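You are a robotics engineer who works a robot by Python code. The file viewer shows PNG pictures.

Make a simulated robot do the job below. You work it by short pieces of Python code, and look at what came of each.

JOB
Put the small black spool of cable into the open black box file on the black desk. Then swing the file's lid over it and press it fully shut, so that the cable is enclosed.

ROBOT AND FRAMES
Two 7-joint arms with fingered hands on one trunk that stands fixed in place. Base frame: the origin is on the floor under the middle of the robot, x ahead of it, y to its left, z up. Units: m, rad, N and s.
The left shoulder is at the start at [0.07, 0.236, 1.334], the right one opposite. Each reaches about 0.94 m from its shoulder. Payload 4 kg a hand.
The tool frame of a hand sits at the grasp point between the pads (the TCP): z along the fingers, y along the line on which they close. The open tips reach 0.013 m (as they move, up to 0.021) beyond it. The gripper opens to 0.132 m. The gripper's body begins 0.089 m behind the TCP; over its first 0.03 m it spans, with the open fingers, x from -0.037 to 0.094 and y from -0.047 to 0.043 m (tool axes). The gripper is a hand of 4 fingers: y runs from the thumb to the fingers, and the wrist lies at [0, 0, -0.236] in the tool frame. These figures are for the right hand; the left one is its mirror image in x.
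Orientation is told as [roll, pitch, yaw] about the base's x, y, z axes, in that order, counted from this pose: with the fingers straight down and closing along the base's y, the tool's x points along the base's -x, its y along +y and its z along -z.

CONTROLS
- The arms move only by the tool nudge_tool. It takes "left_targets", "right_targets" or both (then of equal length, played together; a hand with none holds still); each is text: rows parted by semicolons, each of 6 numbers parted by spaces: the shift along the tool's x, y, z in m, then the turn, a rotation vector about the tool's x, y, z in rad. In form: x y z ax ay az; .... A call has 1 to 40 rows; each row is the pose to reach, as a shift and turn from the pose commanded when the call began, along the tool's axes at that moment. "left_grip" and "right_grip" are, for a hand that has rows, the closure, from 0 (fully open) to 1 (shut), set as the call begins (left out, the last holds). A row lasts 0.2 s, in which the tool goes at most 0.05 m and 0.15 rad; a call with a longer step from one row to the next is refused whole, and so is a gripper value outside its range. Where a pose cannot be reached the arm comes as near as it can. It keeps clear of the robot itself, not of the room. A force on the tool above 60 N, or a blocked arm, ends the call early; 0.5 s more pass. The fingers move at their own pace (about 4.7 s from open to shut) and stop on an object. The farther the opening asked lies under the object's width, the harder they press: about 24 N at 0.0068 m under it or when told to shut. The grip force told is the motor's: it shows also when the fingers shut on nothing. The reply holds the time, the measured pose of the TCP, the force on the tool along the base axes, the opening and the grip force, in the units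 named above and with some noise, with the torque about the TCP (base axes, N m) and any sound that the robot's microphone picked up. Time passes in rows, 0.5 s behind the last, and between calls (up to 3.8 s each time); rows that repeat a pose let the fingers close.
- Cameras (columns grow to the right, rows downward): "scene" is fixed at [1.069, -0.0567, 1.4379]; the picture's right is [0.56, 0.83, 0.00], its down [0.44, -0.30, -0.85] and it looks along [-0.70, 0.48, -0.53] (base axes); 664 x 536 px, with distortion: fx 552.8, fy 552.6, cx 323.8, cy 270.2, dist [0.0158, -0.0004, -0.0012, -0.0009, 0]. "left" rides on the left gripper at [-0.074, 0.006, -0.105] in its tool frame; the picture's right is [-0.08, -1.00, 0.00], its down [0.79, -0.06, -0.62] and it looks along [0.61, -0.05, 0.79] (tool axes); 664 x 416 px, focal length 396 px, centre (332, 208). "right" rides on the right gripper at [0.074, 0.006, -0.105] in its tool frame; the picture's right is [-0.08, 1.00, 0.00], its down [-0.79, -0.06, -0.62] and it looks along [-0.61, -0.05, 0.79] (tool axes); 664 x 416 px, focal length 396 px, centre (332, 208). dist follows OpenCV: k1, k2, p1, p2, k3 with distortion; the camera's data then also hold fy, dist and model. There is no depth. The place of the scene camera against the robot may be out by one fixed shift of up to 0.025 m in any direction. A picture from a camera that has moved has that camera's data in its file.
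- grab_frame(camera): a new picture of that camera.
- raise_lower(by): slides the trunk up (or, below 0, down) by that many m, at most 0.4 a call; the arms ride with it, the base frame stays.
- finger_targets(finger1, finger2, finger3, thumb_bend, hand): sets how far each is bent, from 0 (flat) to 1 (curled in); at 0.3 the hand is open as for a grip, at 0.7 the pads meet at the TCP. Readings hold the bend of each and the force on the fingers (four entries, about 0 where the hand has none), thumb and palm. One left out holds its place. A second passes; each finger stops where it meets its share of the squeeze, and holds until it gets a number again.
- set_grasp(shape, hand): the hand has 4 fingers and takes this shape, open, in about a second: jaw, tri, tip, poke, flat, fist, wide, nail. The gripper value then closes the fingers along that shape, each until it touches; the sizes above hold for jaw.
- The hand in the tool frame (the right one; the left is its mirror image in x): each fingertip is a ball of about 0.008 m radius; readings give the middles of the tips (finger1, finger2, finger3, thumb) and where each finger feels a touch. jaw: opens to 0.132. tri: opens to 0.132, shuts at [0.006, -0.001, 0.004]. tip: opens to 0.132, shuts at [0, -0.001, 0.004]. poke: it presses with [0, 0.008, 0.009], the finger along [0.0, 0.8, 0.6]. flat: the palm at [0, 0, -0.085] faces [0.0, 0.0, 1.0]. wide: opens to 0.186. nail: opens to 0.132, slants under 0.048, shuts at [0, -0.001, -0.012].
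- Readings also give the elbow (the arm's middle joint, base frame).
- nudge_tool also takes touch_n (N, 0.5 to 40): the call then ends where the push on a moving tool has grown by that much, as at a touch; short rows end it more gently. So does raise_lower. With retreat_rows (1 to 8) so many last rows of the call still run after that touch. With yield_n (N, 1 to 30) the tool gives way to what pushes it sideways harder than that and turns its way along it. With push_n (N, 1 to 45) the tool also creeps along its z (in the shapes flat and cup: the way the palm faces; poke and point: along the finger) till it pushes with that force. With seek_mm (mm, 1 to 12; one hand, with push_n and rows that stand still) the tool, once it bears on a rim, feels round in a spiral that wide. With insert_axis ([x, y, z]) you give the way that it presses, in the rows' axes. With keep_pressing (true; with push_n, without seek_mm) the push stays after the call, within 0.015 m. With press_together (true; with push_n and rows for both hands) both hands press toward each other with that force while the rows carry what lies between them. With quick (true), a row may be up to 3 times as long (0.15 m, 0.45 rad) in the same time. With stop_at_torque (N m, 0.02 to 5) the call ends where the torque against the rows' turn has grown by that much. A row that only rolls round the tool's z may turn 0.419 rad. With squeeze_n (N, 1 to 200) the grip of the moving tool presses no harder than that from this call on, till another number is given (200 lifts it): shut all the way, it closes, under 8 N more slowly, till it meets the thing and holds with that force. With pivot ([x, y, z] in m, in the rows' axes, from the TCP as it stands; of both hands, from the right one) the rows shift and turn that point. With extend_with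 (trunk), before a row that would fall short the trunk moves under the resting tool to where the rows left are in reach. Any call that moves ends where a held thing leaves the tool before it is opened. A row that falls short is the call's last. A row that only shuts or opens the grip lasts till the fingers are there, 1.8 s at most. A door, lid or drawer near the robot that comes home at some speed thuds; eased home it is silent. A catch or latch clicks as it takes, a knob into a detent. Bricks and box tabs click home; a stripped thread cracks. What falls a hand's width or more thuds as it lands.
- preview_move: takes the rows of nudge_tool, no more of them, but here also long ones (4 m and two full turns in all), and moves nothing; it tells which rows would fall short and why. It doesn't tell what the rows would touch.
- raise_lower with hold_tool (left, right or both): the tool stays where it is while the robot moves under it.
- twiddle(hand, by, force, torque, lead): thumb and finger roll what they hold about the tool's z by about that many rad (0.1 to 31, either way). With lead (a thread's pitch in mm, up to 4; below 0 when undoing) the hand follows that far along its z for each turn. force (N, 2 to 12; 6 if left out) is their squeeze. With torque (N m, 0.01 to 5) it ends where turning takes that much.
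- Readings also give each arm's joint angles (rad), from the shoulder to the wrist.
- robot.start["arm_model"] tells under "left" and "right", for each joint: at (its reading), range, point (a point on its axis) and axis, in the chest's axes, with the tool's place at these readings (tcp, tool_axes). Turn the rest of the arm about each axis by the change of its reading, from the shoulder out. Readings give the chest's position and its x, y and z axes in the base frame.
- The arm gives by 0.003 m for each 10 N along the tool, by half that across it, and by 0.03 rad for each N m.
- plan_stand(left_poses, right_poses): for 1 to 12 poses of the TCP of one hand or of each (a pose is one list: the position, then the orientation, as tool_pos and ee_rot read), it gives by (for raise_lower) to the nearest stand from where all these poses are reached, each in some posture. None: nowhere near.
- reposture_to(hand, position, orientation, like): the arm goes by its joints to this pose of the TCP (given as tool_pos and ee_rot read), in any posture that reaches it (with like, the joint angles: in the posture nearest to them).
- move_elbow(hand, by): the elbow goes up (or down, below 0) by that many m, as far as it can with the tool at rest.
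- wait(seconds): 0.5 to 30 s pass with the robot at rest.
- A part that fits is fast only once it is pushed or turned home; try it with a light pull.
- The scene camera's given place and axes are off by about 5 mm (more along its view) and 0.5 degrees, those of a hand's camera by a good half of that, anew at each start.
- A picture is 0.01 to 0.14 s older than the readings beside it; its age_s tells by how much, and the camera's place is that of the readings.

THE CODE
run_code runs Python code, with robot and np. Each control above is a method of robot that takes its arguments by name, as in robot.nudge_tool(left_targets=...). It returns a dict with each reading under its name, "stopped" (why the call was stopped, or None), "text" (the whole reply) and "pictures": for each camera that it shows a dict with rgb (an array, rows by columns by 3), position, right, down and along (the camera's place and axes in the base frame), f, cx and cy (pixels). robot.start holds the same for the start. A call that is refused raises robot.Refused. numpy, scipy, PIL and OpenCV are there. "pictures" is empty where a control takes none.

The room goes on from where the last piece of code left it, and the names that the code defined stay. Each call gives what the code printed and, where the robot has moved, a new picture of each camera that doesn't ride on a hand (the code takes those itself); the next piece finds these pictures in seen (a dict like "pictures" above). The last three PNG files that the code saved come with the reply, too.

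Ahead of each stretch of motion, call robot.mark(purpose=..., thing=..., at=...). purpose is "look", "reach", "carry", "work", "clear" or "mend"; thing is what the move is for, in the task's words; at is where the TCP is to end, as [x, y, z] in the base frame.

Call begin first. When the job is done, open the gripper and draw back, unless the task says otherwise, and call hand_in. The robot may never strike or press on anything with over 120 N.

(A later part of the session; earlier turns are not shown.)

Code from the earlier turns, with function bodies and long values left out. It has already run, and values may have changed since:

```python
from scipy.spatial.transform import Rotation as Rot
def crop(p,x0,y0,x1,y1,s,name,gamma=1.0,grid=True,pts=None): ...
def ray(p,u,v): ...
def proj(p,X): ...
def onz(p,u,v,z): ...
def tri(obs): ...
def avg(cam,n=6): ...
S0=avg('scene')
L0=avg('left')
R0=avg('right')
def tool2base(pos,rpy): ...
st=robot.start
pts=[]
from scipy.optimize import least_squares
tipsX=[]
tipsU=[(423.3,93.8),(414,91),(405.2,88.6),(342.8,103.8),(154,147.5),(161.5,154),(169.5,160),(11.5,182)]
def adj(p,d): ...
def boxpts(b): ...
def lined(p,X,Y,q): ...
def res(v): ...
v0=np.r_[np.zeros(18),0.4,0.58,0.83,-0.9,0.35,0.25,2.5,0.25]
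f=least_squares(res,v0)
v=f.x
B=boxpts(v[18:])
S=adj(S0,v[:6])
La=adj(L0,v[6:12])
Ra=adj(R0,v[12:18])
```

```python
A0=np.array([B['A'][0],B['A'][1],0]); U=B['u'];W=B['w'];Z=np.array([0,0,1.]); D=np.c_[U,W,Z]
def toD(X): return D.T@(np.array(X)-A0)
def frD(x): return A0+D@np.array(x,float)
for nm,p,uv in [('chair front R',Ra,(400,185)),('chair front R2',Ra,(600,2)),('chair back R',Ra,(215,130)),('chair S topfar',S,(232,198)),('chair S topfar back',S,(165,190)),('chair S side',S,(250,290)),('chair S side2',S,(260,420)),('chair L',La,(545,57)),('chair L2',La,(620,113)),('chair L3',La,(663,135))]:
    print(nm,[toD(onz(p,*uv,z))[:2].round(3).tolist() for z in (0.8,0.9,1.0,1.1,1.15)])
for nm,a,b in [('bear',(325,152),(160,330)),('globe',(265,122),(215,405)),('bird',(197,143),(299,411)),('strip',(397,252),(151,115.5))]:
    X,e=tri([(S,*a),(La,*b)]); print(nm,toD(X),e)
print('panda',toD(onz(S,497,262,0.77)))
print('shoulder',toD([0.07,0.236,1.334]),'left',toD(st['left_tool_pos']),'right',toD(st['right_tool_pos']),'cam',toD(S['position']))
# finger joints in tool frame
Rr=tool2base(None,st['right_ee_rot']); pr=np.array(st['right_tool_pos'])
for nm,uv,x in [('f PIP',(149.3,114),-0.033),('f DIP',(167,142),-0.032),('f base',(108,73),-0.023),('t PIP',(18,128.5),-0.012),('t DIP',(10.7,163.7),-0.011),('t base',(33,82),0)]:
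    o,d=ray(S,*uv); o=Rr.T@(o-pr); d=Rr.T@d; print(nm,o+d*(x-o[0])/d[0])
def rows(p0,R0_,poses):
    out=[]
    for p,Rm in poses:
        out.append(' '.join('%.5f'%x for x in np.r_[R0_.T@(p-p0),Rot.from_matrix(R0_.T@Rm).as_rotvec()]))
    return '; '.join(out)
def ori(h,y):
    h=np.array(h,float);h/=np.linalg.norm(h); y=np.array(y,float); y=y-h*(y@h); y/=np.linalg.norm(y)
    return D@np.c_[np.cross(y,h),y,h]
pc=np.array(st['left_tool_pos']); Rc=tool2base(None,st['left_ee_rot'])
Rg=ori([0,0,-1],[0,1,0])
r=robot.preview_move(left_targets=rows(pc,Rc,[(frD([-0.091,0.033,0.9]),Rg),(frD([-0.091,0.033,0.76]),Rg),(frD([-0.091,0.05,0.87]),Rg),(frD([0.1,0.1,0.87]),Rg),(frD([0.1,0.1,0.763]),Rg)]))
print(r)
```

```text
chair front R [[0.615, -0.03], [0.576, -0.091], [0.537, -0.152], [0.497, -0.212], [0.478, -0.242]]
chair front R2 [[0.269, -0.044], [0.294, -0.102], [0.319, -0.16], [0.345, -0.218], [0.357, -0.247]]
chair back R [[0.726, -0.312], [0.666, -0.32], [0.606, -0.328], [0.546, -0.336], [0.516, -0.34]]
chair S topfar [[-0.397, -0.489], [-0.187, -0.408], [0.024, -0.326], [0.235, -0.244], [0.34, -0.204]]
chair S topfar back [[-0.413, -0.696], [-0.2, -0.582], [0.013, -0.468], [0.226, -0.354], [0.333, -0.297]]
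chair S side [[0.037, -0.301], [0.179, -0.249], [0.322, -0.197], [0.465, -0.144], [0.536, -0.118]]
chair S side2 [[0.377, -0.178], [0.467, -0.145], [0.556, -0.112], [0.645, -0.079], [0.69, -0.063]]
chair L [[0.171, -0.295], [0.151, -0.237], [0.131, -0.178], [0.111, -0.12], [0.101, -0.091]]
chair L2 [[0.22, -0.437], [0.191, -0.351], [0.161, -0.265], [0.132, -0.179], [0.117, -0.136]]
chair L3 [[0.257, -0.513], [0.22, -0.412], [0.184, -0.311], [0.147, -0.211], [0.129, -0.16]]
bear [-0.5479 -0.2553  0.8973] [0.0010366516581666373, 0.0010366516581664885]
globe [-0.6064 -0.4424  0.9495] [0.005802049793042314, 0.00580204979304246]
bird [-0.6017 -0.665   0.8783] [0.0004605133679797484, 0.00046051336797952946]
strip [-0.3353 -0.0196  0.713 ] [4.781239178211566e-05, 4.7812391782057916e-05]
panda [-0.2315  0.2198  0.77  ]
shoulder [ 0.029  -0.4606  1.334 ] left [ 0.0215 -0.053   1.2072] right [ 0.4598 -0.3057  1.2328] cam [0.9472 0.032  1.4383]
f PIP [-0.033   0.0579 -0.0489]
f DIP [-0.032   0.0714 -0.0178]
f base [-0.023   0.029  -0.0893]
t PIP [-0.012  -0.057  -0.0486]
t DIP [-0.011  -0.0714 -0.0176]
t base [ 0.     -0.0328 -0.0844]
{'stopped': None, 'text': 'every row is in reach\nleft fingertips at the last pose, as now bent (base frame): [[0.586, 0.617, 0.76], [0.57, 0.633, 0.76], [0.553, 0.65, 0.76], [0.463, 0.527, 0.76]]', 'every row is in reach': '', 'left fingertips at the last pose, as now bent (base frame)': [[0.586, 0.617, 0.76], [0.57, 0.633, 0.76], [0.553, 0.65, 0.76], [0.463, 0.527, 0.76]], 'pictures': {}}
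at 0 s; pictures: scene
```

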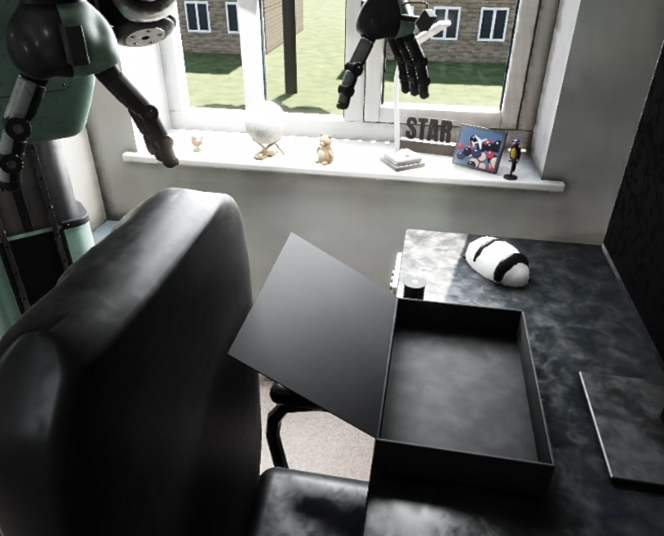

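```python
AM=st['arm_model']['left']; q_at=np.array(AM['at']); qr=np.array(AM['range'])
def fk(q,chest=np.array(st['chest position']),CA=np.array(st['chest axes']).T):
    Rm=np.eye(3);t=np.zeros(3);pts=[]
    for i in range(7):
        p=np.array(AM['point'][i]);a=np.array(AM['axis'][i])
        pts.append(chest+CA@(Rm@p+t))
        Ri=Rot.from_rotvec(a*(q[i]-q_at[i])).as_matrix()
        t=Rm@(p-Ri@p)+t; Rm=Rm@Ri
    return chest+CA@(Rm@np.array(AM['tcp'])+t),CA@Rm@np.array(AM['tool_axes']).T,pts
def ik(p,Rm,q0,**k):
    def e(q):
        a,b,_=fk(q,**k); return np.r_[(a-p)*100,Rot.from_matrix(b@Rm.T).as_rotvec()*20,(q-q0)*0.1]
    f=least_squares(e,np.clip(q0,qr[:,0]+1e-3,qr[:,1]-1e-3),bounds=(qr[:,0],qr[:,1])); return f.x,np.linalg.norm(f.fun[:3])/100,np.linalg.norm(f.fun[3:6])/20
ZH=0.798
def lidpose(th,r,a,h,opt):
    t=np.radians(th); l=np.array([0,np.cos(t),np.sin(t)]); n=np.array([0,-np.sin(t),np.cos(t)])
    return frD(np.array([a,0,ZH])+r*l),ori(h,n if opt==1 else -n)
pre=[(frD([-0.091,0.033,0.9]),Rg),(frD([-0.091,0.033,0.76]),Rg),(frD([-0.091,0.05,0.87]),Rg),(frD([0.1,0.1,0.87]),Rg),(frD([0.1,0.1,0.763]),Rg),(frD([0.1,0.1,0.87]),Rg),(frD([-0.08,0.0,0.92]),ori([0.6,0,-0.8],[0,1,0]))]
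def show(poses,q,skip=0):
    for i,(p,Rm) in enumerate(poses):
        q,e1,e2=ik(p,Rm,q); pts=fk(q)[2]
        if i>=skip: print(i+1,toD(p).round(3),'q',q.round(2),'err %.3f %.3f'%(e1,e2),'elb',toD(pts[3]).round(2),'wr',toD(pts[5]).round(2))
    return q
for opt in (2,):
  for h in ([1,0.3,-0.4],[1,0.4,-0.6]):
    poses=pre+[lidpose(th,0.18,0.02,h,opt) for th in (150,130,110,90,70,50,30,10)]
    print(opt,h); show(poses,np.array(st['left_joint angles']))
    print(robot.preview_move(left_targets=rows(pc,Rc,poses))['text'])
```

```text
2 [1, 0.3, -0.4]
1 [-0.091  0.033  0.9  ] q [ 1.53  0.43  1.93  1.4   1.23  0.02 -2.63] err 0.000 0.000 elb [ 0.12 -0.13  1.31] wr [-0.09  0.03  1.14]
2 [-0.091  0.033  0.76 ] q [ 1.24  0.52  2.22  1.07  1.02 -0.04 -2.46] err 0.000 0.000 elb [ 0.08 -0.14  1.22] wr [-0.09  0.03  1.  ]
3 [-0.091  0.05   0.87 ] q [ 1.47  0.48  2.    1.26  1.18  0.02 -2.55] err 0.000 0.000 elb [ 0.1  -0.12  1.29] wr [-0.09  0.05  1.11]
4 [0.1  0.1  0.87] q [ 1.53  0.27  2.11  1.05  1.08  0.22 -2.18] err 0.000 0.000 elb [ 0.18 -0.15  1.3 ] wr [0.1  0.1  1.11]
5 [0.1   0.1   0.763] q [ 1.28  0.4   2.32  0.7   0.94  0.27 -2.08] err 0.000 0.000 elb [ 0.13 -0.14  1.23] wr [0.1 0.1 1. ]
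6 [0.1  0.1  0.87] q [ 1.54  0.27  2.13  1.06  1.06  0.24 -2.19] err 0.000 0.000 elb [ 0.18 -0.15  1.31] wr [0.1  0.1  1.11]
7 [-0.08 -0.    0.92] q [ 1.72  1.03  2.28  1.16  1.47  0.28 -2.88] err 0.000 0.000 elb [-0.08 -0.13  1.34] wr [-0.22 -0.    1.11]
8 [ 0.02  -0.156  0.888] q [ 1.58  0.95  2.57  1.23  1.47  0.36 -3.  ] err 0.105 1.014 elb [-0.04 -0.12  1.31] wr [-0.14 -0.01  1.05]
9 [ 0.02  -0.116  0.936] q [ 2.89  2.11  2.57  0.7   1.47  1.57 -3.  ] err 0.060 0.504 elb [-0.19 -0.27  1.14] wr [-0.23 -0.04  0.96]
10 [ 0.02  -0.062  0.967] q [ 2.97  1.73  1.94  1.03  1.47  0.9  -3.  ] err 0.037 0.330 elb [-0.21 -0.22  1.25] wr [-0.23 -0.04  1.01]
11 [0.02  0.    0.978] q [ 1.98  1.31  2.57  1.37  1.47  0.33 -3.  ] err 0.004 0.040 elb [-0.16 -0.17  1.34] wr [-0.19 -0.05  1.06]
12 [0.02  0.062 0.967] q [ 2.45  1.55  2.57  1.25  1.03  0.65 -2.76] err 0.000 0.000 elb [-0.21 -0.21  1.31] wr [-0.19 -0.    1.05]
13 [0.02  0.116 0.936] q [ 2.9   1.78  2.55  1.    0.52  0.94 -2.64] err 0.000 0.000 elb [-0.2  -0.22  1.24] wr [-0.19  0.05  1.02]
14 [0.02  0.156 0.888] q [ 2.97  1.86  2.57  0.96  0.34  0.86 -2.42] err 0.023 0.110 elb [-0.2  -0.23  1.22] wr [-0.18  0.05  0.99]
15 [0.02  0.177 0.829] q [ 2.97  1.93  2.57  0.96  0.31  0.73 -2.13] err 0.050 0.215 elb [-0.19 -0.23  1.19] wr [-0.17  0.03  0.95]
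left hand would fall short: row 8, 9, 10, 11, 14, 15 (row 8: joint 5, 7 at its end (1 is at the shoulder); short by 0.176 m and 1.012 rad; the last pose is in reach with the trunk moved by -0.2 m; with extend_with the robot looks for a place from which the rows are in reach)
left fingertips at the last pose, as now bent (base frame): [[0.515, 0.733, 0.765], [0.503, 0.714, 0.761], [0.491, 0.695, 0.757], [0.535, 0.666, 0.899]]
2 [1, 0.4, -0.6]
1 [-0.091  0.033  0.9  ] q [ 1.53  0.43  1.93  1.4   1.23  0.02 -2.63] err 0.000 0.000 elb [ 0.12 -0.13  1.31] wr [-0.09  0.03  1.14]
2 [-0.091  0.033  0.76 ] q [ 1.24  0.52  2.22  1.07  1.02 -0.04 -2.46] err 0.000 0.000 elb [ 0.08 -0.14  1.22] wr [-0.09  0.03  1.  ]
3 [-0.091  0.05   0.87 ] q [ 1.47  0.48  2.    1.26  1.18  0.02 -2.55] err 0.000 0.000 elb [ 0.1  -0.12  1.29] wr [-0.09  0.05  1.11]
4 [0.1  0.1  0.87] q [ 1.53  0.27  2.11  1.05  1.08  0.22 -2.18] err 0.000 0.000 elb [ 0.18 -0.15  1.3 ] wr [0.1  0.1  1.11]
5 [0.1   0.1   0.763] q [ 1.28  0.4   2.32  0.7   0.94  0.27 -2.08] err 0.000 0.000 elb [ 0.13 -0.14  1.23] wr [0.1 0.1 1. ]
6 [0.1  0.1  0.87] q [ 1.54  0.27  2.13  1.06  1.06  0.24 -2.19] err 0.000 0.000 elb [ 0.18 -0.15  1.31] wr [0.1  0.1  1.11]
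7 [-0.08 -0.    0.92] q [ 1.72  1.03  2.28  1.16  1.47  0.28 -2.88] err 0.000 0.000 elb [-0.08 -0.13  1.34] wr [-0.22 -0.    1.11]
8 [ 0.02  -0.156  0.888] q [ 1.51  0.91  2.57  1.2   1.47  0.31 -3.  ] err 0.104 0.932 elb [-0.03 -0.12  1.3 ] wr [-0.13 -0.01  1.04]
9 [ 0.02  -0.116  0.936] q [ 1.85  1.21  2.57  1.27  1.47  0.57 -3.  ] err 0.073 0.682 elb [-0.13 -0.15  1.34] wr [-0.19 -0.02  1.07]
10 [ 0.02  -0.062  0.967] q [ 1.96  1.24  2.5   1.32  1.47  0.46 -3.  ] err 0.044 0.398 elb [-0.14 -0.16  1.35] wr [-0.2  -0.03  1.08]
11 [0.02  0.    0.978] q [ 2.02  1.1   2.33  1.5   1.47  0.14 -3.  ] err 0.010 0.095 elb [-0.1  -0.14  1.37] wr [-0.18 -0.05  1.1 ]
12 [0.02  0.062 0.967] q [ 2.01  1.19  2.52  1.35  1.32  0.19 -2.67] err 0.000 0.000 elb [-0.12 -0.15  1.36] wr [-0.17 -0.02  1.08]
13 [0.02  0.116 0.936] q [ 1.57  1.    2.57  1.04  1.47 -0.15 -1.97] err 0.006 0.082 elb [-0.06 -0.13  1.31] wr [-0.16  0.03  1.07]
14 [0.02  0.156 0.888] q [ 0.83  0.93  2.16  0.12  1.16 -1.15 -0.6 ] err 0.000 0.000 elb [-0.09 -0.17  1.19] wr [-0.17  0.08  1.  ]
15 [0.02  0.177 0.829] q [ 0.64  0.78  1.97  0.18  0.02 -1.35  0.86] err 0.002 0.012 elb [-0.07 -0.19  1.14] wr [-0.17  0.1   0.95]
left hand would fall short: row 8, 9, 10, 11, 14, 15 (row 8: joint 5, 7 at its end (1 is at the shoulder); short by 0.175 m and 0.908 rad; the last pose is in reach with the trunk moved by -0.15 m; with extend_with the robot looks for a place from which the rows are in reach)
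left fingertips at the last pose, as now bent (base frame): [[0.503, 0.737, 0.769], [0.492, 0.718, 0.765], [0.481, 0.698, 0.761], [0.546, 0.663, 0.894]]
at 0 s; pictures: scene
```

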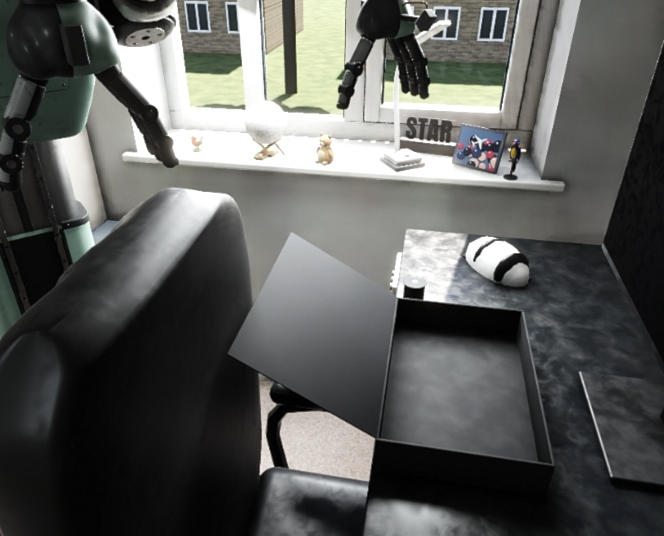

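```python
def finger(ytip,ztip=0.005):
    base=np.array([0.025,-0.085]);Ls=[0.049,0.034,0.023]
    def ch(v):
        an=[v[0],v[0]-v[1],v[0]-1.8*v[1]];P_=[base]
        for a,l in zip(an,Ls):P_.append(P_[-1]+l*np.array([np.sin(a),np.cos(a)]))
        return np.array(P_)
    return ch(least_squares(lambda v:(ch(v)[-1]-[ytip,ztip])*100,[0.5,0.5]).x)
def handmodel(op):
    sp=[]
    F=finger(op/2+0.008,0.008 if 0.01<op<0.12 else 0.005)
    for x,sg in [(-0.023,1),(0,1),(0.023,1),(0,-1)]:
        for i,(r0,r1) in enumerate([(0.011,0.011),(0.011,0.0095),(0.0095,0.008)]):
            for t in ([0.25,0.5,0.75,1.0] if i==0 else [0.33,0.66,1.0] if i==1 else [0.5,1.0]):
                p=F[i]*(1-t)+F[i+1]*t; sp.append([x,sg*p[0]-(0.002 if sg<0 else 0),p[1],r0*(1-t)+r1*t,1 if i==2 else 0])
    for c in [(0,0,-0.125,0.047),(-0.072,0.003,-0.108,0.028),(0,0,-0.18,0.05),(0,0,-0.236,0.06)]: sp.append([*c,2])
    return np.array(sp)
def boxd(P_,lo,hi):
    d=np.maximum(np.array(lo)-P_,P_-np.array(hi)); return np.linalg.norm(np.maximum(d,0),axis=1)+np.minimum(d.max(axis=1),0)
def clear(p,Rm,th,HM):
    P_=(p+HM[:,:3]@Rm.T-A0)@D; t=np.radians(th)
    Q=P_-[0,0,ZH]; Q=np.c_[Q[:,0],Q[:,1]*np.cos(t)+Q[:,2]*np.sin(t),-Q[:,1]*np.sin(t)+Q[:,2]*np.cos(t)]
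    return boxd(Q,[0,0,0],[0.377,0.253,0.003])-HM[:,3], boxd(P_,[0,0,0.7],[0.377,0.25,ZH])-HM[:,3], boxd(P_,[-0.5,-0.005,0.6],[1,0.6,0.73])-HM[:,3]
HM=handmodel(0.018)
def optim(opt,r,ths,q0,dz=0):
    ch=np.array(st['chest position'])+[0,0,dz]; q=q0.copy(); out=[]
    for k,th in enumerate(ths):
        t=np.radians(th); l=np.array([0,np.cos(t),np.sin(t)]); n=np.array([0,-np.sin(t),np.cos(t)])
        X=frD(np.array([0.022,0,ZH])+r*l+0.0015*n); nb=D@n*(1 if opt==1 else -1); qp=q.copy()
        def e(q):
            p,Rm,pts=fk(q,chest=ch); c1,c2,c3=clear(p,Rm,th,HM)
            need=np.where(HM[:,4]==1,0.002,np.where(HM[:,4]==0,0.006,0.02))
            m=np.minimum(q-qr[:,0],qr[:,1]-q)
            return np.r_[(p+Rm@[0,-0.001,0.008]-X)*1000,Rm[:,0]@nb*30,(1-Rm[:,1]@nb)*8,np.maximum(need-c1,0)*300,np.maximum(need-c2,0)*300,np.maximum(0.35-m,0)*5,(q-qp)*(1.0 if k else 0.3)]
        q=least_squares(e,np.clip(q,qr[:,0]+1e-3,qr[:,1]-1e-3),bounds=(qr[:,0],qr[:,1]),max_nfev=80).x
        p,Rm,pts=fk(q,chest=ch); c=clear(p,Rm,th,HM)
        print(th,'h',(D.T@Rm[:,2]).round(2),'tilt %.0f roll %.0f'%(np.degrees(np.arcsin(Rm[:,2]@(D@n))),np.degrees(np.arcsin(Rm[:,0]@nb))),'q',q.round(2),'perr %.4f'%np.linalg.norm(p+Rm@[0,-0.001,0.008]-X),'cl',[round(x.min(),3) for x in c],'elb',toD(pts[3]).round(2))
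        out.append((p,Rm))
    return out
for opt,r,dz in [(2,0.22,0),(1,0.22,0),(2,0.16,0),(1,0.16,0),(2,0.22,-0.12)]:
    print(opt,r,dz)
    optim(opt,r,[150,130,110,90,70,50,30,15,8],np.array([1.4,0.6,2.1,1.5,1.0,0.2,-2.4 if opt==2 else 0.7]),dz)
```

```text
[np.float64(-0.009), np.float64(0.162), np.float64(0.23)] elb [ 0.19 -0.15  1.37]
110 h [-0.62 -0.27 -0.74] tilt 30 roll -0 q [ 1.79 -0.2   2.11  1.72  0.74  0.84 -2.08] perr 0.0000 cl [np.float64(0.006), np.float64(0.19), np.float64(0.255)] elb [ 0.3  -0.25  1.39]
90 h [-0.39 -0.18 -0.9 ] tilt 10 roll -0 q [ 1.88 -0.    2.04  1.6   0.89  0.7  -2.44] perr 0.0000 cl [np.float64(0.008), np.float64(0.2), np.float64(0.268)] elb [ 0.25 -0.21  1.42]
70 h [-0.39 -0.08 -0.92] tilt -14 roll -0 q [ 1.82  0.12  2.05  1.34  0.88  0.7  -2.52] perr 0.0000 cl [np.float64(0.008), np.float64(0.188), np.float64(0.256)] elb [ 0.22 -0.18  1.4 ]
50 h [-0.45 -0.11 -0.89] tilt -29 roll -0 q [ 1.66  0.4   2.24  0.77  0.87  1.   -2.54] perr 0.0000 cl [np.float64(0.006), np.float64(0.148), np.float64(0.216)] elb [ 0.14 -0.13  1.34]
30 h [-0.07  0.01 -1.  ] tilt -60 roll -2 q [ 1.52  0.71  2.57  0.46  0.88  0.85 -2.38] perr 0.0025 cl [np.float64(-0.003), np.float64(0.101), np.float64(0.169)] elb [ 0.04 -0.12  1.3 ]
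15 h [ 0.11  0.2  -0.97] tilt -83 roll 2 q [ 1.35  0.71  2.31  0.43  1.02  0.25 -1.35] perr 0.0033 cl [np.float64(-0.008), np.float64(0.05), np.float64(0.118)] elb [ 0.03 -0.12  1.26]
8 h [ 0.65  0.47 -0.59] tilt -41 roll 1 q [ 0.87  0.77  2.09  0.3   0.72 -1.03  0.32] perr 0.0003 cl [np.float64(0.002), np.float64(0.001), np.float64(0.069)] elb [-0.04 -0.16  1.17]
1 0.22 0
150 h [ 0.13 -0.43 -0.89] tilt 81 roll -2 q [ 1.78  0.27  2.18  1.95  1.12  0.37 -0.54] perr 0.0034 cl [np.float64(-0.009), np.float64(0.188), np.float64(0.233)] elb [ 0.18 -0.15  1.38]
130 h [ 0.61  0.16 -0.77] tilt 22 roll -0 q [ 2.31  0.84  1.99  2.18  1.15  0.1  -0.89] perr 0.0000 cl [np.float64(0.007), np.float64(0.203), np.float64(0.252)] elb [-0.05 -0.15  1.47]
110 h [ 0.61  0.34 -0.71] tilt -5 roll 0 q [ 2.52  0.84  1.92  2.17  1.12  0.02 -0.61] perr 0.0000 cl [np.float64(0.008), np.float64(0.198), np.float64(0.259)] elb [-0.07 -0.17  1.5 ]
90 h [ 0.59  0.28 -0.75] tilt -16 roll 0 q [ 2.54  0.79  2.03  1.93  0.99  0.17 -0.12] perr 0.0000 cl [np.float64(0.008), np.float64(0.195), np.float64(0.262)] elb [-0.06 -0.18  1.51]
70 h [ 0.42  0.06 -0.91] tilt -22 roll 0 q [2.29 0.71 2.24 1.5  0.89 0.48 0.39] perr 0.0000 cl [np.float64(0.007), np.float64(0.19), np.float64(0.258)] elb [-0.   -0.15  1.48]
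50 h [-0.6  -0.08 -0.79] tilt -27 roll 0 q [1.62 0.29 2.23 0.82 0.68 1.07 0.42] perr 0.0000 cl [np.float64(0.007), np.float64(0.155), np.float64(0.223)] elb [ 0.17 -0.14  1.33]
30 h [-0.32 -0.02 -0.95] tilt -54 roll -1 q [1.49 0.61 2.57 0.44 0.66 1.05 0.33] perr 0.0008 cl [np.float64(-0.002), np.float64(0.1), np.float64(0.168)] elb [ 0.07 -0.12  1.29]
15 h [-0.39  0.18 -0.9 ] tilt -67 roll -0 q [ 1.32  0.51  2.23  0.37  0.78  0.71 -0.23] perr 0.0014 cl [np.float64(-0.009), np.float64(0.046), np.float64(0.114)] elb [ 0.09 -0.13  1.24]
8 h [-0.37  0.26 -0.89] tilt -67 roll 0 q [ 1.24  0.46  2.01  0.38  0.82  0.47 -0.59] perr 0.0014 cl [np.float64(-0.009), np.float64(0.018), np.float64(0.086)] elb [ 0.1  -0.14  1.22]
2 0.16 0
150 h [-0.17 -0.27 -0.95] tilt 73 roll -0 q [ 1.68  0.01  2.19  1.89  0.93  0.25 -2.05] perr 0.0021 cl [np.float64(-0.009), np.float64(0.116), np.float64(0.166)] elb [ 0.25 -0.2   1.35]
130 h [-0.28 -0.13 -0.95] tilt 45 roll -0 q [ 1.81 -0.08  2.2   1.97  0.75  0.26 -2.34] perr 0.0004 cl [np.float64(-0.011), np.float64(0.132), np.float64(0.189)] elb [ 0.28 -0.22  1.4 ]
110 h [ 0.06  0.06 -1.  ] tilt 17 roll -2 q [ 1.79  0.08  1.97  2.    1.14 -0.04 -2.82] perr 0.0012 cl [np.float64(-0.006), np.float64(0.147), np.float64(0.213)] elb [ 0.23 -0.18  1.4 ]
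90 h [ 0.15  0.41 -0.9 ] tilt -24 roll -1 q [ 1.75  0.12  1.98  2.08  1.19 -0.49 -2.89] perr 0.0006 cl [np.float64(-0.009), np.float64(0.146), np.float64(0.213)] elb [ 0.22 -0.17  1.38]
70 h [ 0.64  0.14 -0.76] tilt -23 roll -0 q [ 2.03  0.92  2.33  1.39  1.21  0.26 -2.69] perr 0.0001 cl [np.float64(0.005), np.float64(0.127), np.float64(0.195)] elb [-0.05 -0.13  1.4 ]
50 h [ 0.66  0.16 -0.73] tilt -36 roll -1 q [ 1.71  0.98  2.53  1.03  1.31  0.19 -2.14] perr 0.0002 cl [np.float64(0.004), np.float64(0.096), np.float64(0.164)] elb [-0.05 -0.12  1.33]
30 h [ 0.84  0.47 -0.27] tilt -28 roll 0 q [ 0.74  0.83  2.27  0.33  1.25 -1.43 -0.71] perr 0.0000 cl [np.float64(0.006), np.float64(0.036), np.float64(0.103)] elb [-0.07 -0.18  1.16]
15 h [ 0.78  0.45 -0.44] tilt -33 roll -0 q [ 0.81  0.79  2.22  0.38  1.08 -1.25 -0.27] perr 0.0002 cl [np.float64(0.005), np.float64(0.004), np.float64(0.072)] elb [-0.05 -0.17  1.16]
8 h [ 0.68  0.16 -0.71] tilt -47 roll -0 q [ 0.8   0.71  1.57  0.34  0.59 -1.4   0.42] perr 0.0005 cl [np.float64(0.002), np.float64(-0.001), np.float64(0.066)] elb [-0.02 -0.16  1.16]
1 0.16 0
150 h [ 0.8   0.34 -0.5 ] tilt 16 roll -0 q [ 2.32  1.5   2.22  1.83  1.14  0.21 -1.45] perr 0.0001 cl [np.float64(0.008), np.float64(0.137), np.float64(0.171)] elb [-0.21 -0.21  1.32]
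130 h [ 0.76  0.33 -0.56] tilt 6 roll 0 q [ 2.48  1.29  2.04  1.92  1.14  0.15 -1.04] perr 0.0000 cl [np.float64(0.008), np.float64(0.137), np.float64(0.187)] elb [-0.17 -0.18  1.38]
110 h [ 0.72  0.4  -0.56] tilt -11 roll 0 q [ 2.57  1.21  2.01  1.93  1.12  0.08 -0.7 ] perr 0.0000 cl [np.float64(0.008), np.float64(0.134), np.float64(0.195)] elb [-0.16 -0.18  1.41]
90 h [ 0.69  0.28 -0.67] tilt -16 roll 0 q [ 2.6   1.1   2.12  1.77  0.91  0.25 -0.22] perr 0.0000 cl [np.float64(0.008), np.float64(0.133), np.float64(0.2)] elb [-0.14 -0.18  1.44]
70 h [ 0.73  0.2  -0.65] tilt -24 roll 0 q [2.65 1.26 2.29 1.48 0.73 0.52 0.15] perr 0.0000 cl [np.float64(0.007), np.float64(0.127), np.float64(0.195)] elb [-0.17 -0.18  1.4 ]
50 h [ 0.84  0.4  -0.37] tilt -33 roll 0 q [2.8  1.68 2.37 1.18 0.8  0.6  0.65] perr 0.0000 cl [np.float64(0.006), np.float64(0.102), np.float64(0.153)] elb [-0.21 -0.22  1.27]
30 h [ 0.64  0.76 -0.15] tilt -30 roll 0 q [2.91 1.99 2.38 1.11 0.91 0.25 1.14] perr 0.0000 cl [np.float64(0.006), np.float64(0.041), np.float64(0.104)] elb [-0.2  -0.25  1.17]
15 h [ 0.55  0.78 -0.31] tilt -30 roll 0 q [2.95 1.96 2.39 1.16 0.68 0.12 1.31] perr 0.0001 cl [np.float64(0.006), np.float64(0.005), np.float64(0.073)] elb [-0.2  -0.25  1.18]
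8 h [ 0.56  0.56 -0.62] tilt -43 roll 1 q [2.97 1.84 2.57 1.19 0.1  0.26 1.21] perr 0.0008 cl [np.float64(0.003), np.float64(-0.001), np.float64(0.065)] elb [-0.2  -0.22  1.22]
2 0.22 -0.12
150 h [-0.19 -0.67 -0.72] tilt 73 roll 0 q [ 2.03  0.14  2.22  1.87  0.93  1.01 -0.3 ] perr 0.0021 cl [np.float64(-0.009), np.float64(0.159), np.float64(0.217)] elb [ 0.2  -0.19  1.35]
130 h [-0.31 -0.73 -0.61] tilt 72 roll -0 q [ 2.06  0.25  2.26  1.58  1.14  1.37 -0.85] perr 0.0024 cl [np.float64(-0.009), np.float64(0.157), np.float64(0.225)] elb [ 0.17 -0.17  1.35]
110 h [-0.52 -0.29 -0.8 ] tilt 33 roll -0 q [ 2.01 -0.22  1.93  1.81  0.93  0.95 -2.23] perr 0.0000 cl [np.float64(0.006), np.float64(0.191), np.float64(0.256)] elb [ 0.29 -0.27  1.35]
90 h [-0.39 -0.17 -0.91] tilt 10 roll -0 q [ 2.07 -0.06  1.9   1.63  1.    0.88 -2.48] perr 0.0000 cl [np.float64(0.008), np.float64(0.2), np.float64(0.268)] elb [ 0.24 -0.24  1.37]
70 h [-0.39 -0.08 -0.92] tilt -14 roll -0 q [ 2.02  0.08  1.94  1.37  0.98  0.87 -2.54] perr 0.0000 cl [np.float64(0.008), np.float64(0.188), np.float64(0.256)] elb [ 0.21 -0.2   1.35]
50 h [-0.48 -0.14 -0.87] tilt -26 roll -0 q [ 1.9   0.38  2.23  0.84  0.86  1.24 -2.63] perr 0.0000 cl [np.float64(0.006), np.float64(0.147), np.float64(0.215)] elb [ 0.14 -0.14  1.3 ]
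30 h [-0.15 -0.08 -0.99] tilt -55 roll -2 q [ 1.83  0.68  2.57  0.59  0.73  1.19 -2.64] perr 0.0019 cl [np.float64(-0.001), np.float64(0.098), np.float64(0.166)] elb [ 0.05 -0.12  1.25]
15 h [ 0.67  0.61 -0.42] tilt -34 roll 0 q [ 1.53  0.91  2.47  0.93  1.36 -0.55 -0.8 ] perr 0.0001 cl [np.float64(0.005), np.float64(0.019), np.float64(0.087)] elb [-0.03 -0.12  1.18]
8 h [ 0.69  0.4  -0.61] tilt -41 roll 0 q [ 1.21  0.94  2.22  0.33  1.32 -0.67 -0.25] perr 0.0003 cl [np.float64(0.004), np.float64(0.001), np.float64(0.069)] elb [-0.06 -0.14  1.13]
at 0 s; pictures: none, as the robot has not moved
```

```python
def lp(th,r,psi,tilt,a=0.022,opt=2):
    t=np.radians(th); l=np.array([0,np.cos(t),np.sin(t)]); n=np.array([0,-np.sin(t),np.cos(t)])
    ps,ti=np.radians([psi,tilt])
    h=(np.array([1.,0,0])*np.cos(ps)+l*np.sin(ps))*np.cos(ti)+n*np.sin(ti)
    Rm=ori(h,-n if opt==2 else n)
    X=frD(np.array([a,0,ZH])+r*l+0.0015*n)
    return X-Rm@[0,-0.001,0.008],Rm
def optpath(ths,rs,init,dz):
    ch=np.array(st['chest position'])+[0,0,dz]
    q=np.array([1.5,0.3,2.1,1.8,1.0,-0.2,-2.5]);Q=[]
    for th,r,(ps,ti) in zip(ths,rs,init):
        q=ik(*lp(th,r,ps,ti),q,chest=ch)[0];Q.append(q)
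    Q=np.array(Q);N=len(ths)
    for it in range(6):
      for k in (range(N) if it%2 else range(N-1,-1,-1)):
        th,r=ths[k],rs[k]
        t=np.radians(th); l=np.array([0,np.cos(t),np.sin(t)]); n=np.array([0,-np.sin(t),np.cos(t)])
        X=frD(np.array([0.022,0,ZH])+r*l+0.0015*n); nb=-D@n
        nbs=[Q[j] for j in (k-1,k+1) if 0<=j<N]
        def e(q):
            p,Rm,pts=fk(q,chest=ch); c1,c2,c3=clear(p,Rm,th,HM)
            need=np.where(HM[:,4]==1,0.002,np.where(HM[:,4]==0,0.007,0.02))
            m=np.minimum(q-qr[:,0],qr[:,1]-q)
            return np.r_[(p+Rm@[0,-0.001,0.008]-X)*1000,Rm[:,0]@nb*30,(1-Rm[:,1]@nb)*5,np.maximum(need-c1,0)*300,np.maximum(need-c2,0)*300,np.maximum(np.array([.3,.3,.3,.6,.3,.3,.3])-m,0)*4,np.concatenate([(q-x)*1.0 for x in nbs])]
        Q[k]=least_squares(e,np.clip(Q[k],qr[:,0]+1e-3,qr[:,1]-1e-3),bounds=(qr[:,0],qr[:,1]),max_nfev=25).x
    for k in range(N):
        th=ths[k];t=np.radians(th); l=np.array([0,np.cos(t),np.sin(t)]); n=np.array([0,-np.sin(t),np.cos(t)])
        p,Rm,pts=fk(Q[k],chest=ch); c=clear(p,Rm,th,HM);h=D.T@Rm[:,2]
        print(th,'h',h.round(2),'psi %.0f tilt %.0f'%(np.degrees(np.arctan2(h@l,h[0])),np.degrees(np.arcsin(h@n))),'q',Q[k].round(2),'cl',np.array([x.min() for x in c]).round(3),'elb',toD(pts[3]).round(2))
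ths=[150,130,110,90,75,60,48,36,26,17,10]
init=[(-70,25),(-65,15),(-60,0),(-55,-10),(-45,-18),(-30,-25),(-12,-30),(8,-32),(22,-33),(32,-33),(35,-33)]
for dz in (0,-0.1):
    print(dz); optpath(ths,[0.225]*5+[0.22,0.21,0.2,0.19,0.19,0.19],init,dz)
```

```text
0
150 h [ 0.42  0.46 -0.78] psi -62 tilt 27 q [ 1.07 -0.21  2.37  2.44 -0.28 -2.01 -1.69] cl [0.007 0.2   0.241] elb [ 0.27 -0.29  1.15]
130 h [ 0.38  0.55 -0.74] psi -67 tilt 3 q [ 1.2  -0.18  2.29  2.51 -0.39 -2.01 -1.37] cl [0.008 0.208 0.264] elb [ 0.28 -0.27  1.19]
110 h [ 0.39  0.58 -0.71] psi -66 tilt -18 q [ 1.12 -0.21  2.01  2.43 -0.41 -2.01 -0.94] cl [0.008 0.213 0.274] elb [ 0.28 -0.28  1.17]
90 h [ 0.37  0.51 -0.78] psi -65 tilt -31 q [ 0.79 -0.14  1.54  2.21 -0.31 -1.99 -0.4 ] cl [0.006 0.209 0.277] elb [ 0.22 -0.3   1.09]
75 h [ 0.36  0.42 -0.83] psi -63 tilt -38 q [ 0.67  0.03  1.32  1.96 -0.22 -1.98 -0.13] cl [0.005 0.204 0.272] elb [ 0.16 -0.28  1.07]
60 h [ 0.63  0.32 -0.71] psi -36 tilt -39 q [ 0.82  0.23  1.49  1.55 -0.07 -2.01  0.01] cl [0.004 0.166 0.234] elb [ 0.13 -0.21  1.11]
48 h [ 0.87  0.42 -0.26] psi 6 tilt -29 q [ 0.95  0.44  1.98  1.13  0.08 -1.96  0.14] cl [0.006 0.113 0.181] elb [ 0.07 -0.17  1.15]
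36 h [ 0.86  0.5  -0.09] psi 22 tilt -22 q [ 0.87  0.58  2.23  0.79  0.15 -1.82  0.25] cl [0.007 0.066 0.13 ] elb [ 0.02 -0.17  1.14]
26 h [ 0.84  0.53 -0.15] psi 26 tilt -21 q [ 0.8   0.61  2.28  0.67  0.15 -1.68  0.4 ] cl [0.007 0.034 0.099] elb [ 0.   -0.18  1.13]
17 h [ 0.8   0.53 -0.27] psi 28 tilt -24 q [ 0.78  0.6   2.22  0.62  0.14 -1.55  0.58] cl [0.007 0.012 0.079] elb [ 0.   -0.18  1.13]
10 h [ 0.71  0.3  -0.63] psi 15 tilt -43 q [ 0.76  0.61  1.7   0.55  0.14 -1.45  0.85] cl [0.004 0.006 0.072] elb [-0.   -0.18  1.14]
-0.1
150 h [-0.46  0.14 -0.88] psi -130 tilt 44 q [ 2.22 -0.4   2.57  2.51  0.21  0.06 -1.99] cl [0.002 0.193 0.234] elb [ 0.31 -0.35  1.41]
130 h [-0.4  -0.05 -0.91] psi -121 tilt 39 q [ 2.35 -0.25  2.34  2.3   0.34  0.48 -2.45] cl [0.004 0.196 0.251] elb [ 0.26 -0.33  1.46]
110 h [-0.31 -0.16 -0.94] psi -110 tilt 28 q [ 2.29 -0.12  2.12  2.    0.6   0.76 -2.65] cl [0.006 0.202 0.267] elb [ 0.23 -0.28  1.45]
90 h [ 0.   -0.16 -0.99] psi -90 tilt 9 q [ 2.35  0.22  2.05  1.68  0.9   0.83 -2.71] cl [0.008 0.214 0.282] elb [ 0.13 -0.21  1.46]
75 h [ 0.43 -0.08 -0.9 ] psi -64 tilt -9 q [ 2.48  0.65  2.12  1.42  1.08  0.81 -2.58] cl [0.008 0.198 0.266] elb [-0.01 -0.18  1.43]
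60 h [ 0.78  0.13 -0.61] psi -30 tilt -25 q [ 2.6   1.11  2.26  1.21  1.14  0.71 -2.3 ] cl [0.007 0.161 0.229] elb [-0.14 -0.17  1.34]
48 h [ 0.86  0.46 -0.22] psi 9 tilt -29 q [ 2.72  1.46  2.33  1.22  1.15  0.43 -2.05] cl [0.006 0.112 0.179] elb [-0.2  -0.2   1.24]
36 h [ 0.74  0.67 -0.11] psi 33 tilt -29 q [ 2.78  1.62  2.37  1.28  1.05  0.22 -1.89] cl [0.006 0.065 0.131] elb [-0.21 -0.21  1.19]
26 h [ 0.67  0.73 -0.16] psi 41 tilt -27 q [ 2.82  1.68  2.39  1.29  0.94  0.15 -1.79] cl [0.006 0.033 0.1  ] elb [-0.21 -0.22  1.17]
17 h [ 0.67  0.69 -0.26] psi 41 tilt -27 q [ 2.86  1.7   2.43  1.25  0.76  0.22 -1.7 ] cl [0.007 0.012 0.079] elb [-0.21 -0.22  1.16]
10 h [ 0.69  0.45 -0.57] psi 27 tilt -40 q [ 2.97  1.64  2.57  1.16  0.15  0.54 -1.89] cl [0.004 0.002 0.07 ] elb [-0.2  -0.2   1.19]
at 0 s; pictures: none, as the robot has not moved
```

```python
from scipy.interpolate import PchipInterpolator as PI
TH=np.array([12,17,26,36,48,60,75,90,110,130,150.])
def sched(ps,ti,rr):
    f=PI(TH,np.c_[rr[::-1],ps[::-1],ti[::-1]]); return lambda th:lp(th,*f(th))
cands={'a':([-60,-65,-65,-58,-48,-30,-8,10,22,28,28],[32,22,8,-8,-17,-25,-29,-30,-30,-30,-32],[0.225]*5+[0.22,0.21,0.2,0.19,0.19,0.19]),
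'b':([-62,-65,-65,-60,-50,-30,-5,18,30,36,38],[25,10,-5,-20,-28,-32,-32,-30,-28,-28,-30],[0.225]*5+[0.22,0.21,0.2,0.2,0.2,0.2])}
for k,c in cands.items():
    sc=sched(*c)
    p,Rm=sc(150)
    poses=pre[:6]+[(frD([0.03,-0.1,1.03]),ori([0.2,0.2,-0.95],[-0.1,1,0.3])),(p-Rm[:,2]*0.06,Rm)]+[sc(t) for t in np.linspace(150,12,24)]
    print(k); show(poses,np.array(st['left_joint angles']),6)
    print(robot.preview_move(left_targets=rows(pc,Rc,poses))['text'])
```

```text
a
7 [ 0.03 -0.1   1.03] q [ 1.8   0.01  1.73  2.29  1.47 -0.13 -3.  ] err 0.005 0.042 elb [ 0.25 -0.2   1.41] wr [-0.01 -0.14  1.26]
8 [-0.007 -0.22   0.966] q [ 0.79 -0.4   2.03  2.51 -0.04 -2.01 -1.55] err 0.035 0.098 elb [ 0.27 -0.38  1.09] wr [-0.08 -0.3   1.14]
9 [ 0.019 -0.198  0.916] q [ 0.81 -0.4   2.05  2.44 -0.06 -2.01 -1.55] err 0.002 0.014 elb [ 0.27 -0.38  1.09] wr [-0.08 -0.29  1.11]
10 [ 0.019 -0.185  0.936] q [ 0.83 -0.4   2.01  2.46 -0.24 -2.01 -1.29] err 0.005 0.041 elb [ 0.27 -0.37  1.1 ] wr [-0.07 -0.27  1.13]
11 [ 0.019 -0.17   0.955] q [ 0.83 -0.4   1.95  2.48 -0.37 -2.01 -1.07] err 0.008 0.078 elb [ 0.28 -0.37  1.1 ] wr [-0.06 -0.25  1.15]
12 [ 0.019 -0.153  0.972] q [ 0.8  -0.4   1.86  2.47 -0.42 -2.01 -0.9 ] err 0.013 0.124 elb [ 0.27 -0.37  1.1 ] wr [-0.05 -0.24  1.17]
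13 [ 0.019 -0.134  0.987] q [ 0.42 -0.4   1.41  2.46 -0.   -2.01 -0.81] err 0.019 0.168 elb [ 0.2  -0.44  1.03] wr [-0.04 -0.22  1.18]
14 [ 0.019 -0.114  0.999] q [ 0.41 -0.35  1.34  2.42 -0.   -2.01 -0.71] err 0.023 0.208 elb [ 0.19 -0.43  1.03] wr [-0.04 -0.2   1.19]
15 [ 0.019 -0.093  1.01 ] q [ 0.41 -0.29  1.3   2.38 -0.   -2.01 -0.62] err 0.027 0.238 elb [ 0.18 -0.41  1.02] wr [-0.04 -0.18  1.19]
16 [ 0.019 -0.071  1.019] q [ 0.42 -0.23  1.27  2.32 -0.   -2.01 -0.54] err 0.029 0.260 elb [ 0.17 -0.39  1.02] wr [-0.04 -0.16  1.2 ]
17 [ 0.018 -0.049  1.025] q [ 0.46 -0.17  1.26  2.25 -0.   -2.01 -0.48] err 0.031 0.275 elb [ 0.17 -0.37  1.03] wr [-0.04 -0.14  1.2 ]
18 [ 0.018 -0.025  1.029] q [ 0.52 -0.12  1.28  2.17 -0.   -2.01 -0.44] err 0.033 0.284 elb [ 0.17 -0.34  1.04] wr [-0.05 -0.11  1.2 ]
19 [ 0.018 -0.002  1.03 ] q [ 0.57 -0.06  1.29  2.06 -0.   -2.01 -0.39] err 0.034 0.286 elb [ 0.16 -0.32  1.05] wr [-0.06 -0.08  1.2 ]
20 [0.017 0.022 1.029] q [ 0.63  0.01  1.31  1.95 -0.   -2.01 -0.33] err 0.035 0.281 elb [ 0.16 -0.29  1.06] wr [-0.07 -0.05  1.19]
21 [0.017 0.045 1.025] q [ 0.68  0.08  1.34  1.81 -0.   -2.01 -0.26] err 0.036 0.266 elb [ 0.15 -0.26  1.07] wr [-0.09 -0.01  1.19]
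22 [0.016 0.068 1.018] q [ 0.74  0.17  1.39  1.65  0.   -2.01 -0.19] err 0.036 0.231 elb [ 0.13 -0.24  1.09] wr [-0.11  0.02  1.17]
23 [0.016 0.089 1.007] q [ 0.8   0.26  1.46  1.46  0.   -2.01 -0.12] err 0.034 0.173 elb [ 0.11 -0.21  1.11] wr [-0.13  0.05  1.15]
24 [0.015 0.108 0.994] q [ 0.85  0.36  1.54  1.26  0.   -2.01 -0.03] err 0.027 0.097 elb [ 0.09 -0.19  1.13] wr [-0.16  0.08  1.13]
25 [0.015 0.125 0.977] q [ 0.88  0.44  1.67  1.13  0.   -2.01  0.08] err 0.012 0.030 elb [ 0.07 -0.18  1.14] wr [-0.18  0.08  1.09]
26 [0.015 0.138 0.958] q [ 0.88  0.47  1.78  1.06  0.08 -1.98  0.13] err 0.000 0.000 elb [ 0.06 -0.17  1.14] wr [-0.19  0.07  1.06]
27 [0.015 0.149 0.939] q [ 0.88  0.49  1.87  0.97  0.15 -1.9   0.19] err 0.000 0.000 elb [ 0.05 -0.17  1.14] wr [-0.19  0.07  1.02]
28 [0.015 0.158 0.919] q [ 0.88  0.51  1.95  0.91  0.21 -1.81  0.24] err 0.000 0.000 elb [ 0.04 -0.17  1.14] wr [-0.19  0.06  0.99]
29 [0.015 0.163 0.897] q [ 0.87  0.51  2.02  0.89  0.26 -1.73  0.3 ] err 0.000 0.000 elb [ 0.04 -0.17  1.14] wr [-0.18  0.05  0.97]
30 [0.015 0.169 0.878] q [ 0.87  0.52  2.06  0.85  0.31 -1.65  0.36] err 0.000 0.000 elb [ 0.04 -0.17  1.14] wr [-0.17  0.05  0.95]
31 [0.015 0.176 0.86 ] q [ 0.86  0.53  2.08  0.79  0.35 -1.56  0.43] err 0.000 0.000 elb [ 0.03 -0.17  1.14] wr [-0.17  0.05  0.94]
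32 [0.016 0.181 0.842] q [ 0.83  0.57  2.02  0.68  0.39 -1.47  0.52] err 0.000 0.000 elb [ 0.02 -0.18  1.14] wr [-0.16  0.06  0.94]
left hand would fall short: row 7, 8, 9, 10, 11, 12, 13, 14, 15, 16, 17, 18, 25, 26, 27, 28, 29, 30, 31, 32 (row 7: joint 5, 7 at its end (1 is at the shoulder); short by 0.018 m and 0.017 rad; another posture of the arm reaches the last pose; with extend_with the robot looks for a place from which the rows are in reach)
left fingertips at the last pose, as now bent (base frame): [[0.498, 0.74, 0.78], [0.491, 0.719, 0.776], [0.485, 0.697, 0.771], [0.547, 0.676, 0.908]]
b
7 [ 0.03 -0.1   1.03] q [ 1.8   0.01  1.73  2.29  1.47 -0.13 -3.  ] err 0.005 0.042 elb [ 0.25 -0.2   1.41] wr [-0.01 -0.14  1.26]
8 [-0.007 -0.228  0.962] q [ 0.96 -0.3   2.24  2.51 -0.   -2.01 -1.79] err 0.035 0.081 elb [ 0.27 -0.33  1.12] wr [-0.09 -0.33  1.12]
9 [ 0.019 -0.199  0.916] q [ 0.96 -0.31  2.24  2.44  0.   -2.01 -1.79] err 0.000 0.000 elb [ 0.28 -0.33  1.12] wr [-0.08 -0.31  1.1 ]
10 [ 0.019 -0.186  0.936] q [ 0.92 -0.36  2.12  2.47 -0.01 -2.01 -1.61] err 0.001 0.013 elb [ 0.28 -0.35  1.12] wr [-0.08 -0.3   1.12]
11 [ 0.019 -0.171  0.954] q [ 0.85 -0.39  1.98  2.49 -0.01 -2.01 -1.42] err 0.003 0.027 elb [ 0.28 -0.37  1.1 ] wr [-0.07 -0.28  1.14]
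12 [ 0.019 -0.154  0.971] q [ 0.8  -0.4   1.87  2.5  -0.04 -2.01 -1.24] err 0.005 0.046 elb [ 0.27 -0.37  1.1 ] wr [-0.07 -0.26  1.16]
13 [ 0.019 -0.136  0.986] q [ 0.7  -0.4   1.71  2.49 -0.   -2.01 -1.09] err 0.008 0.070 elb [ 0.26 -0.39  1.08] wr [-0.06 -0.25  1.17]
14 [ 0.019 -0.116  0.999] q [ 0.65 -0.37  1.6   2.46 -0.   -2.01 -0.94] err 0.010 0.091 elb [ 0.24 -0.39  1.06] wr [-0.06 -0.23  1.18]
15 [ 0.019 -0.095  1.01 ] q [ 0.6  -0.33  1.51  2.43 -0.   -2.01 -0.81] err 0.012 0.107 elb [ 0.23 -0.38  1.05] wr [-0.06 -0.21  1.19]
16 [ 0.019 -0.073  1.018] q [ 0.57 -0.27  1.43  2.37 -0.   -2.01 -0.69] err 0.013 0.119 elb [ 0.21 -0.37  1.05] wr [-0.06 -0.18  1.2 ]
17 [ 0.018 -0.05   1.025] q [ 0.57 -0.21  1.39  2.31 -0.   -2.01 -0.6 ] err 0.014 0.128 elb [ 0.2  -0.36  1.05] wr [-0.06 -0.16  1.2 ]
18 [ 0.018 -0.027  1.028] q [ 0.59 -0.15  1.37  2.23 -0.   -2.01 -0.52] err 0.015 0.133 elb [ 0.19 -0.34  1.05] wr [-0.06 -0.13  1.21]
19 [ 0.018 -0.003  1.03 ] q [ 0.61 -0.09  1.35  2.14 -0.   -2.01 -0.44] err 0.016 0.136 elb [ 0.18 -0.32  1.05] wr [-0.07 -0.1   1.21]
20 [0.018 0.02  1.029] q [ 0.65 -0.03  1.35  2.04 -0.   -2.01 -0.37] err 0.016 0.135 elb [ 0.17 -0.3   1.06] wr [-0.08 -0.07  1.2 ]
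21 [0.017 0.044 1.025] q [ 0.69  0.04  1.36  1.92 -0.   -2.01 -0.29] err 0.017 0.131 elb [ 0.16 -0.27  1.07] wr [-0.09 -0.04  1.2 ]
22 [0.017 0.067 1.018] q [ 0.74  0.11  1.4   1.78 -0.   -2.01 -0.21] err 0.017 0.122 elb [ 0.15 -0.25  1.08] wr [-0.1  -0.01  1.19]
23 [0.016 0.088 1.008] q [ 0.8   0.19  1.46  1.62  0.   -2.01 -0.12] err 0.016 0.098 elb [ 0.13 -0.22  1.1 ] wr [-0.12  0.02  1.17]
24 [0.016 0.108 0.994] q [ 0.85  0.28  1.55  1.44  0.   -2.01 -0.03] err 0.013 0.062 elb [ 0.11 -0.2   1.12] wr [-0.15  0.05  1.14]
25 [0.015 0.124 0.977] q [ 0.89  0.37  1.68  1.26  0.   -2.01  0.08] err 0.004 0.016 elb [ 0.09 -0.18  1.13] wr [-0.17  0.06  1.1 ]
26 [0.015 0.137 0.958] q [ 0.9   0.42  1.8   1.15  0.08 -1.96  0.13] err 0.000 0.000 elb [ 0.08 -0.18  1.14] wr [-0.18  0.06  1.05]
27 [0.015 0.148 0.937] q [ 0.91  0.45  1.93  1.06  0.16 -1.88  0.19] err 0.000 0.000 elb [ 0.07 -0.17  1.14] wr [-0.19  0.05  1.01]
28 [0.015 0.157 0.918] q [ 0.92  0.48  2.05  1.    0.22 -1.8   0.23] err 0.000 0.000 elb [ 0.06 -0.17  1.14] wr [-0.18  0.04  0.98]
29 [0.015 0.168 0.9  ] q [ 0.92  0.5   2.14  0.93  0.27 -1.71  0.29] err 0.000 0.000 elb [ 0.05 -0.17  1.14] wr [-0.17  0.03  0.95]
30 [0.016 0.177 0.882] q [ 0.92  0.51  2.18  0.89  0.31 -1.62  0.34] err 0.000 0.000 elb [ 0.05 -0.17  1.14] wr [-0.16  0.03  0.94]
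31 [0.016 0.185 0.863] q [ 0.91  0.52  2.2   0.84  0.35 -1.52  0.4 ] err 0.000 0.000 elb [ 0.05 -0.17  1.14] wr [-0.15  0.04  0.93]
32 [0.016 0.19  0.843] q [ 0.91  0.52  2.16  0.82  0.4  -1.42  0.48] err 0.000 0.000 elb [ 0.05 -0.17  1.14] wr [-0.15  0.04  0.93]
left hand would fall short: row 7, 8, 9, 10, 11, 12, 13, 14, 15, 16, 17, 18, 19, 25, 26, 27, 28, 29, 30, 31, 32 (row 7: joint 5, 7 at its end (1 is at the shoulder); short by 0.018 m and 0.017 rad; another posture of the arm reaches the last pose; with extend_with the robot looks for a place from which the rows are in reach)
left fingertips at the last pose, as now bent (base frame): [[0.502, 0.741, 0.779], [0.499, 0.718, 0.775], [0.497, 0.696, 0.772], [0.553, 0.689, 0.913]]
at 0 s; pictures: scene
```

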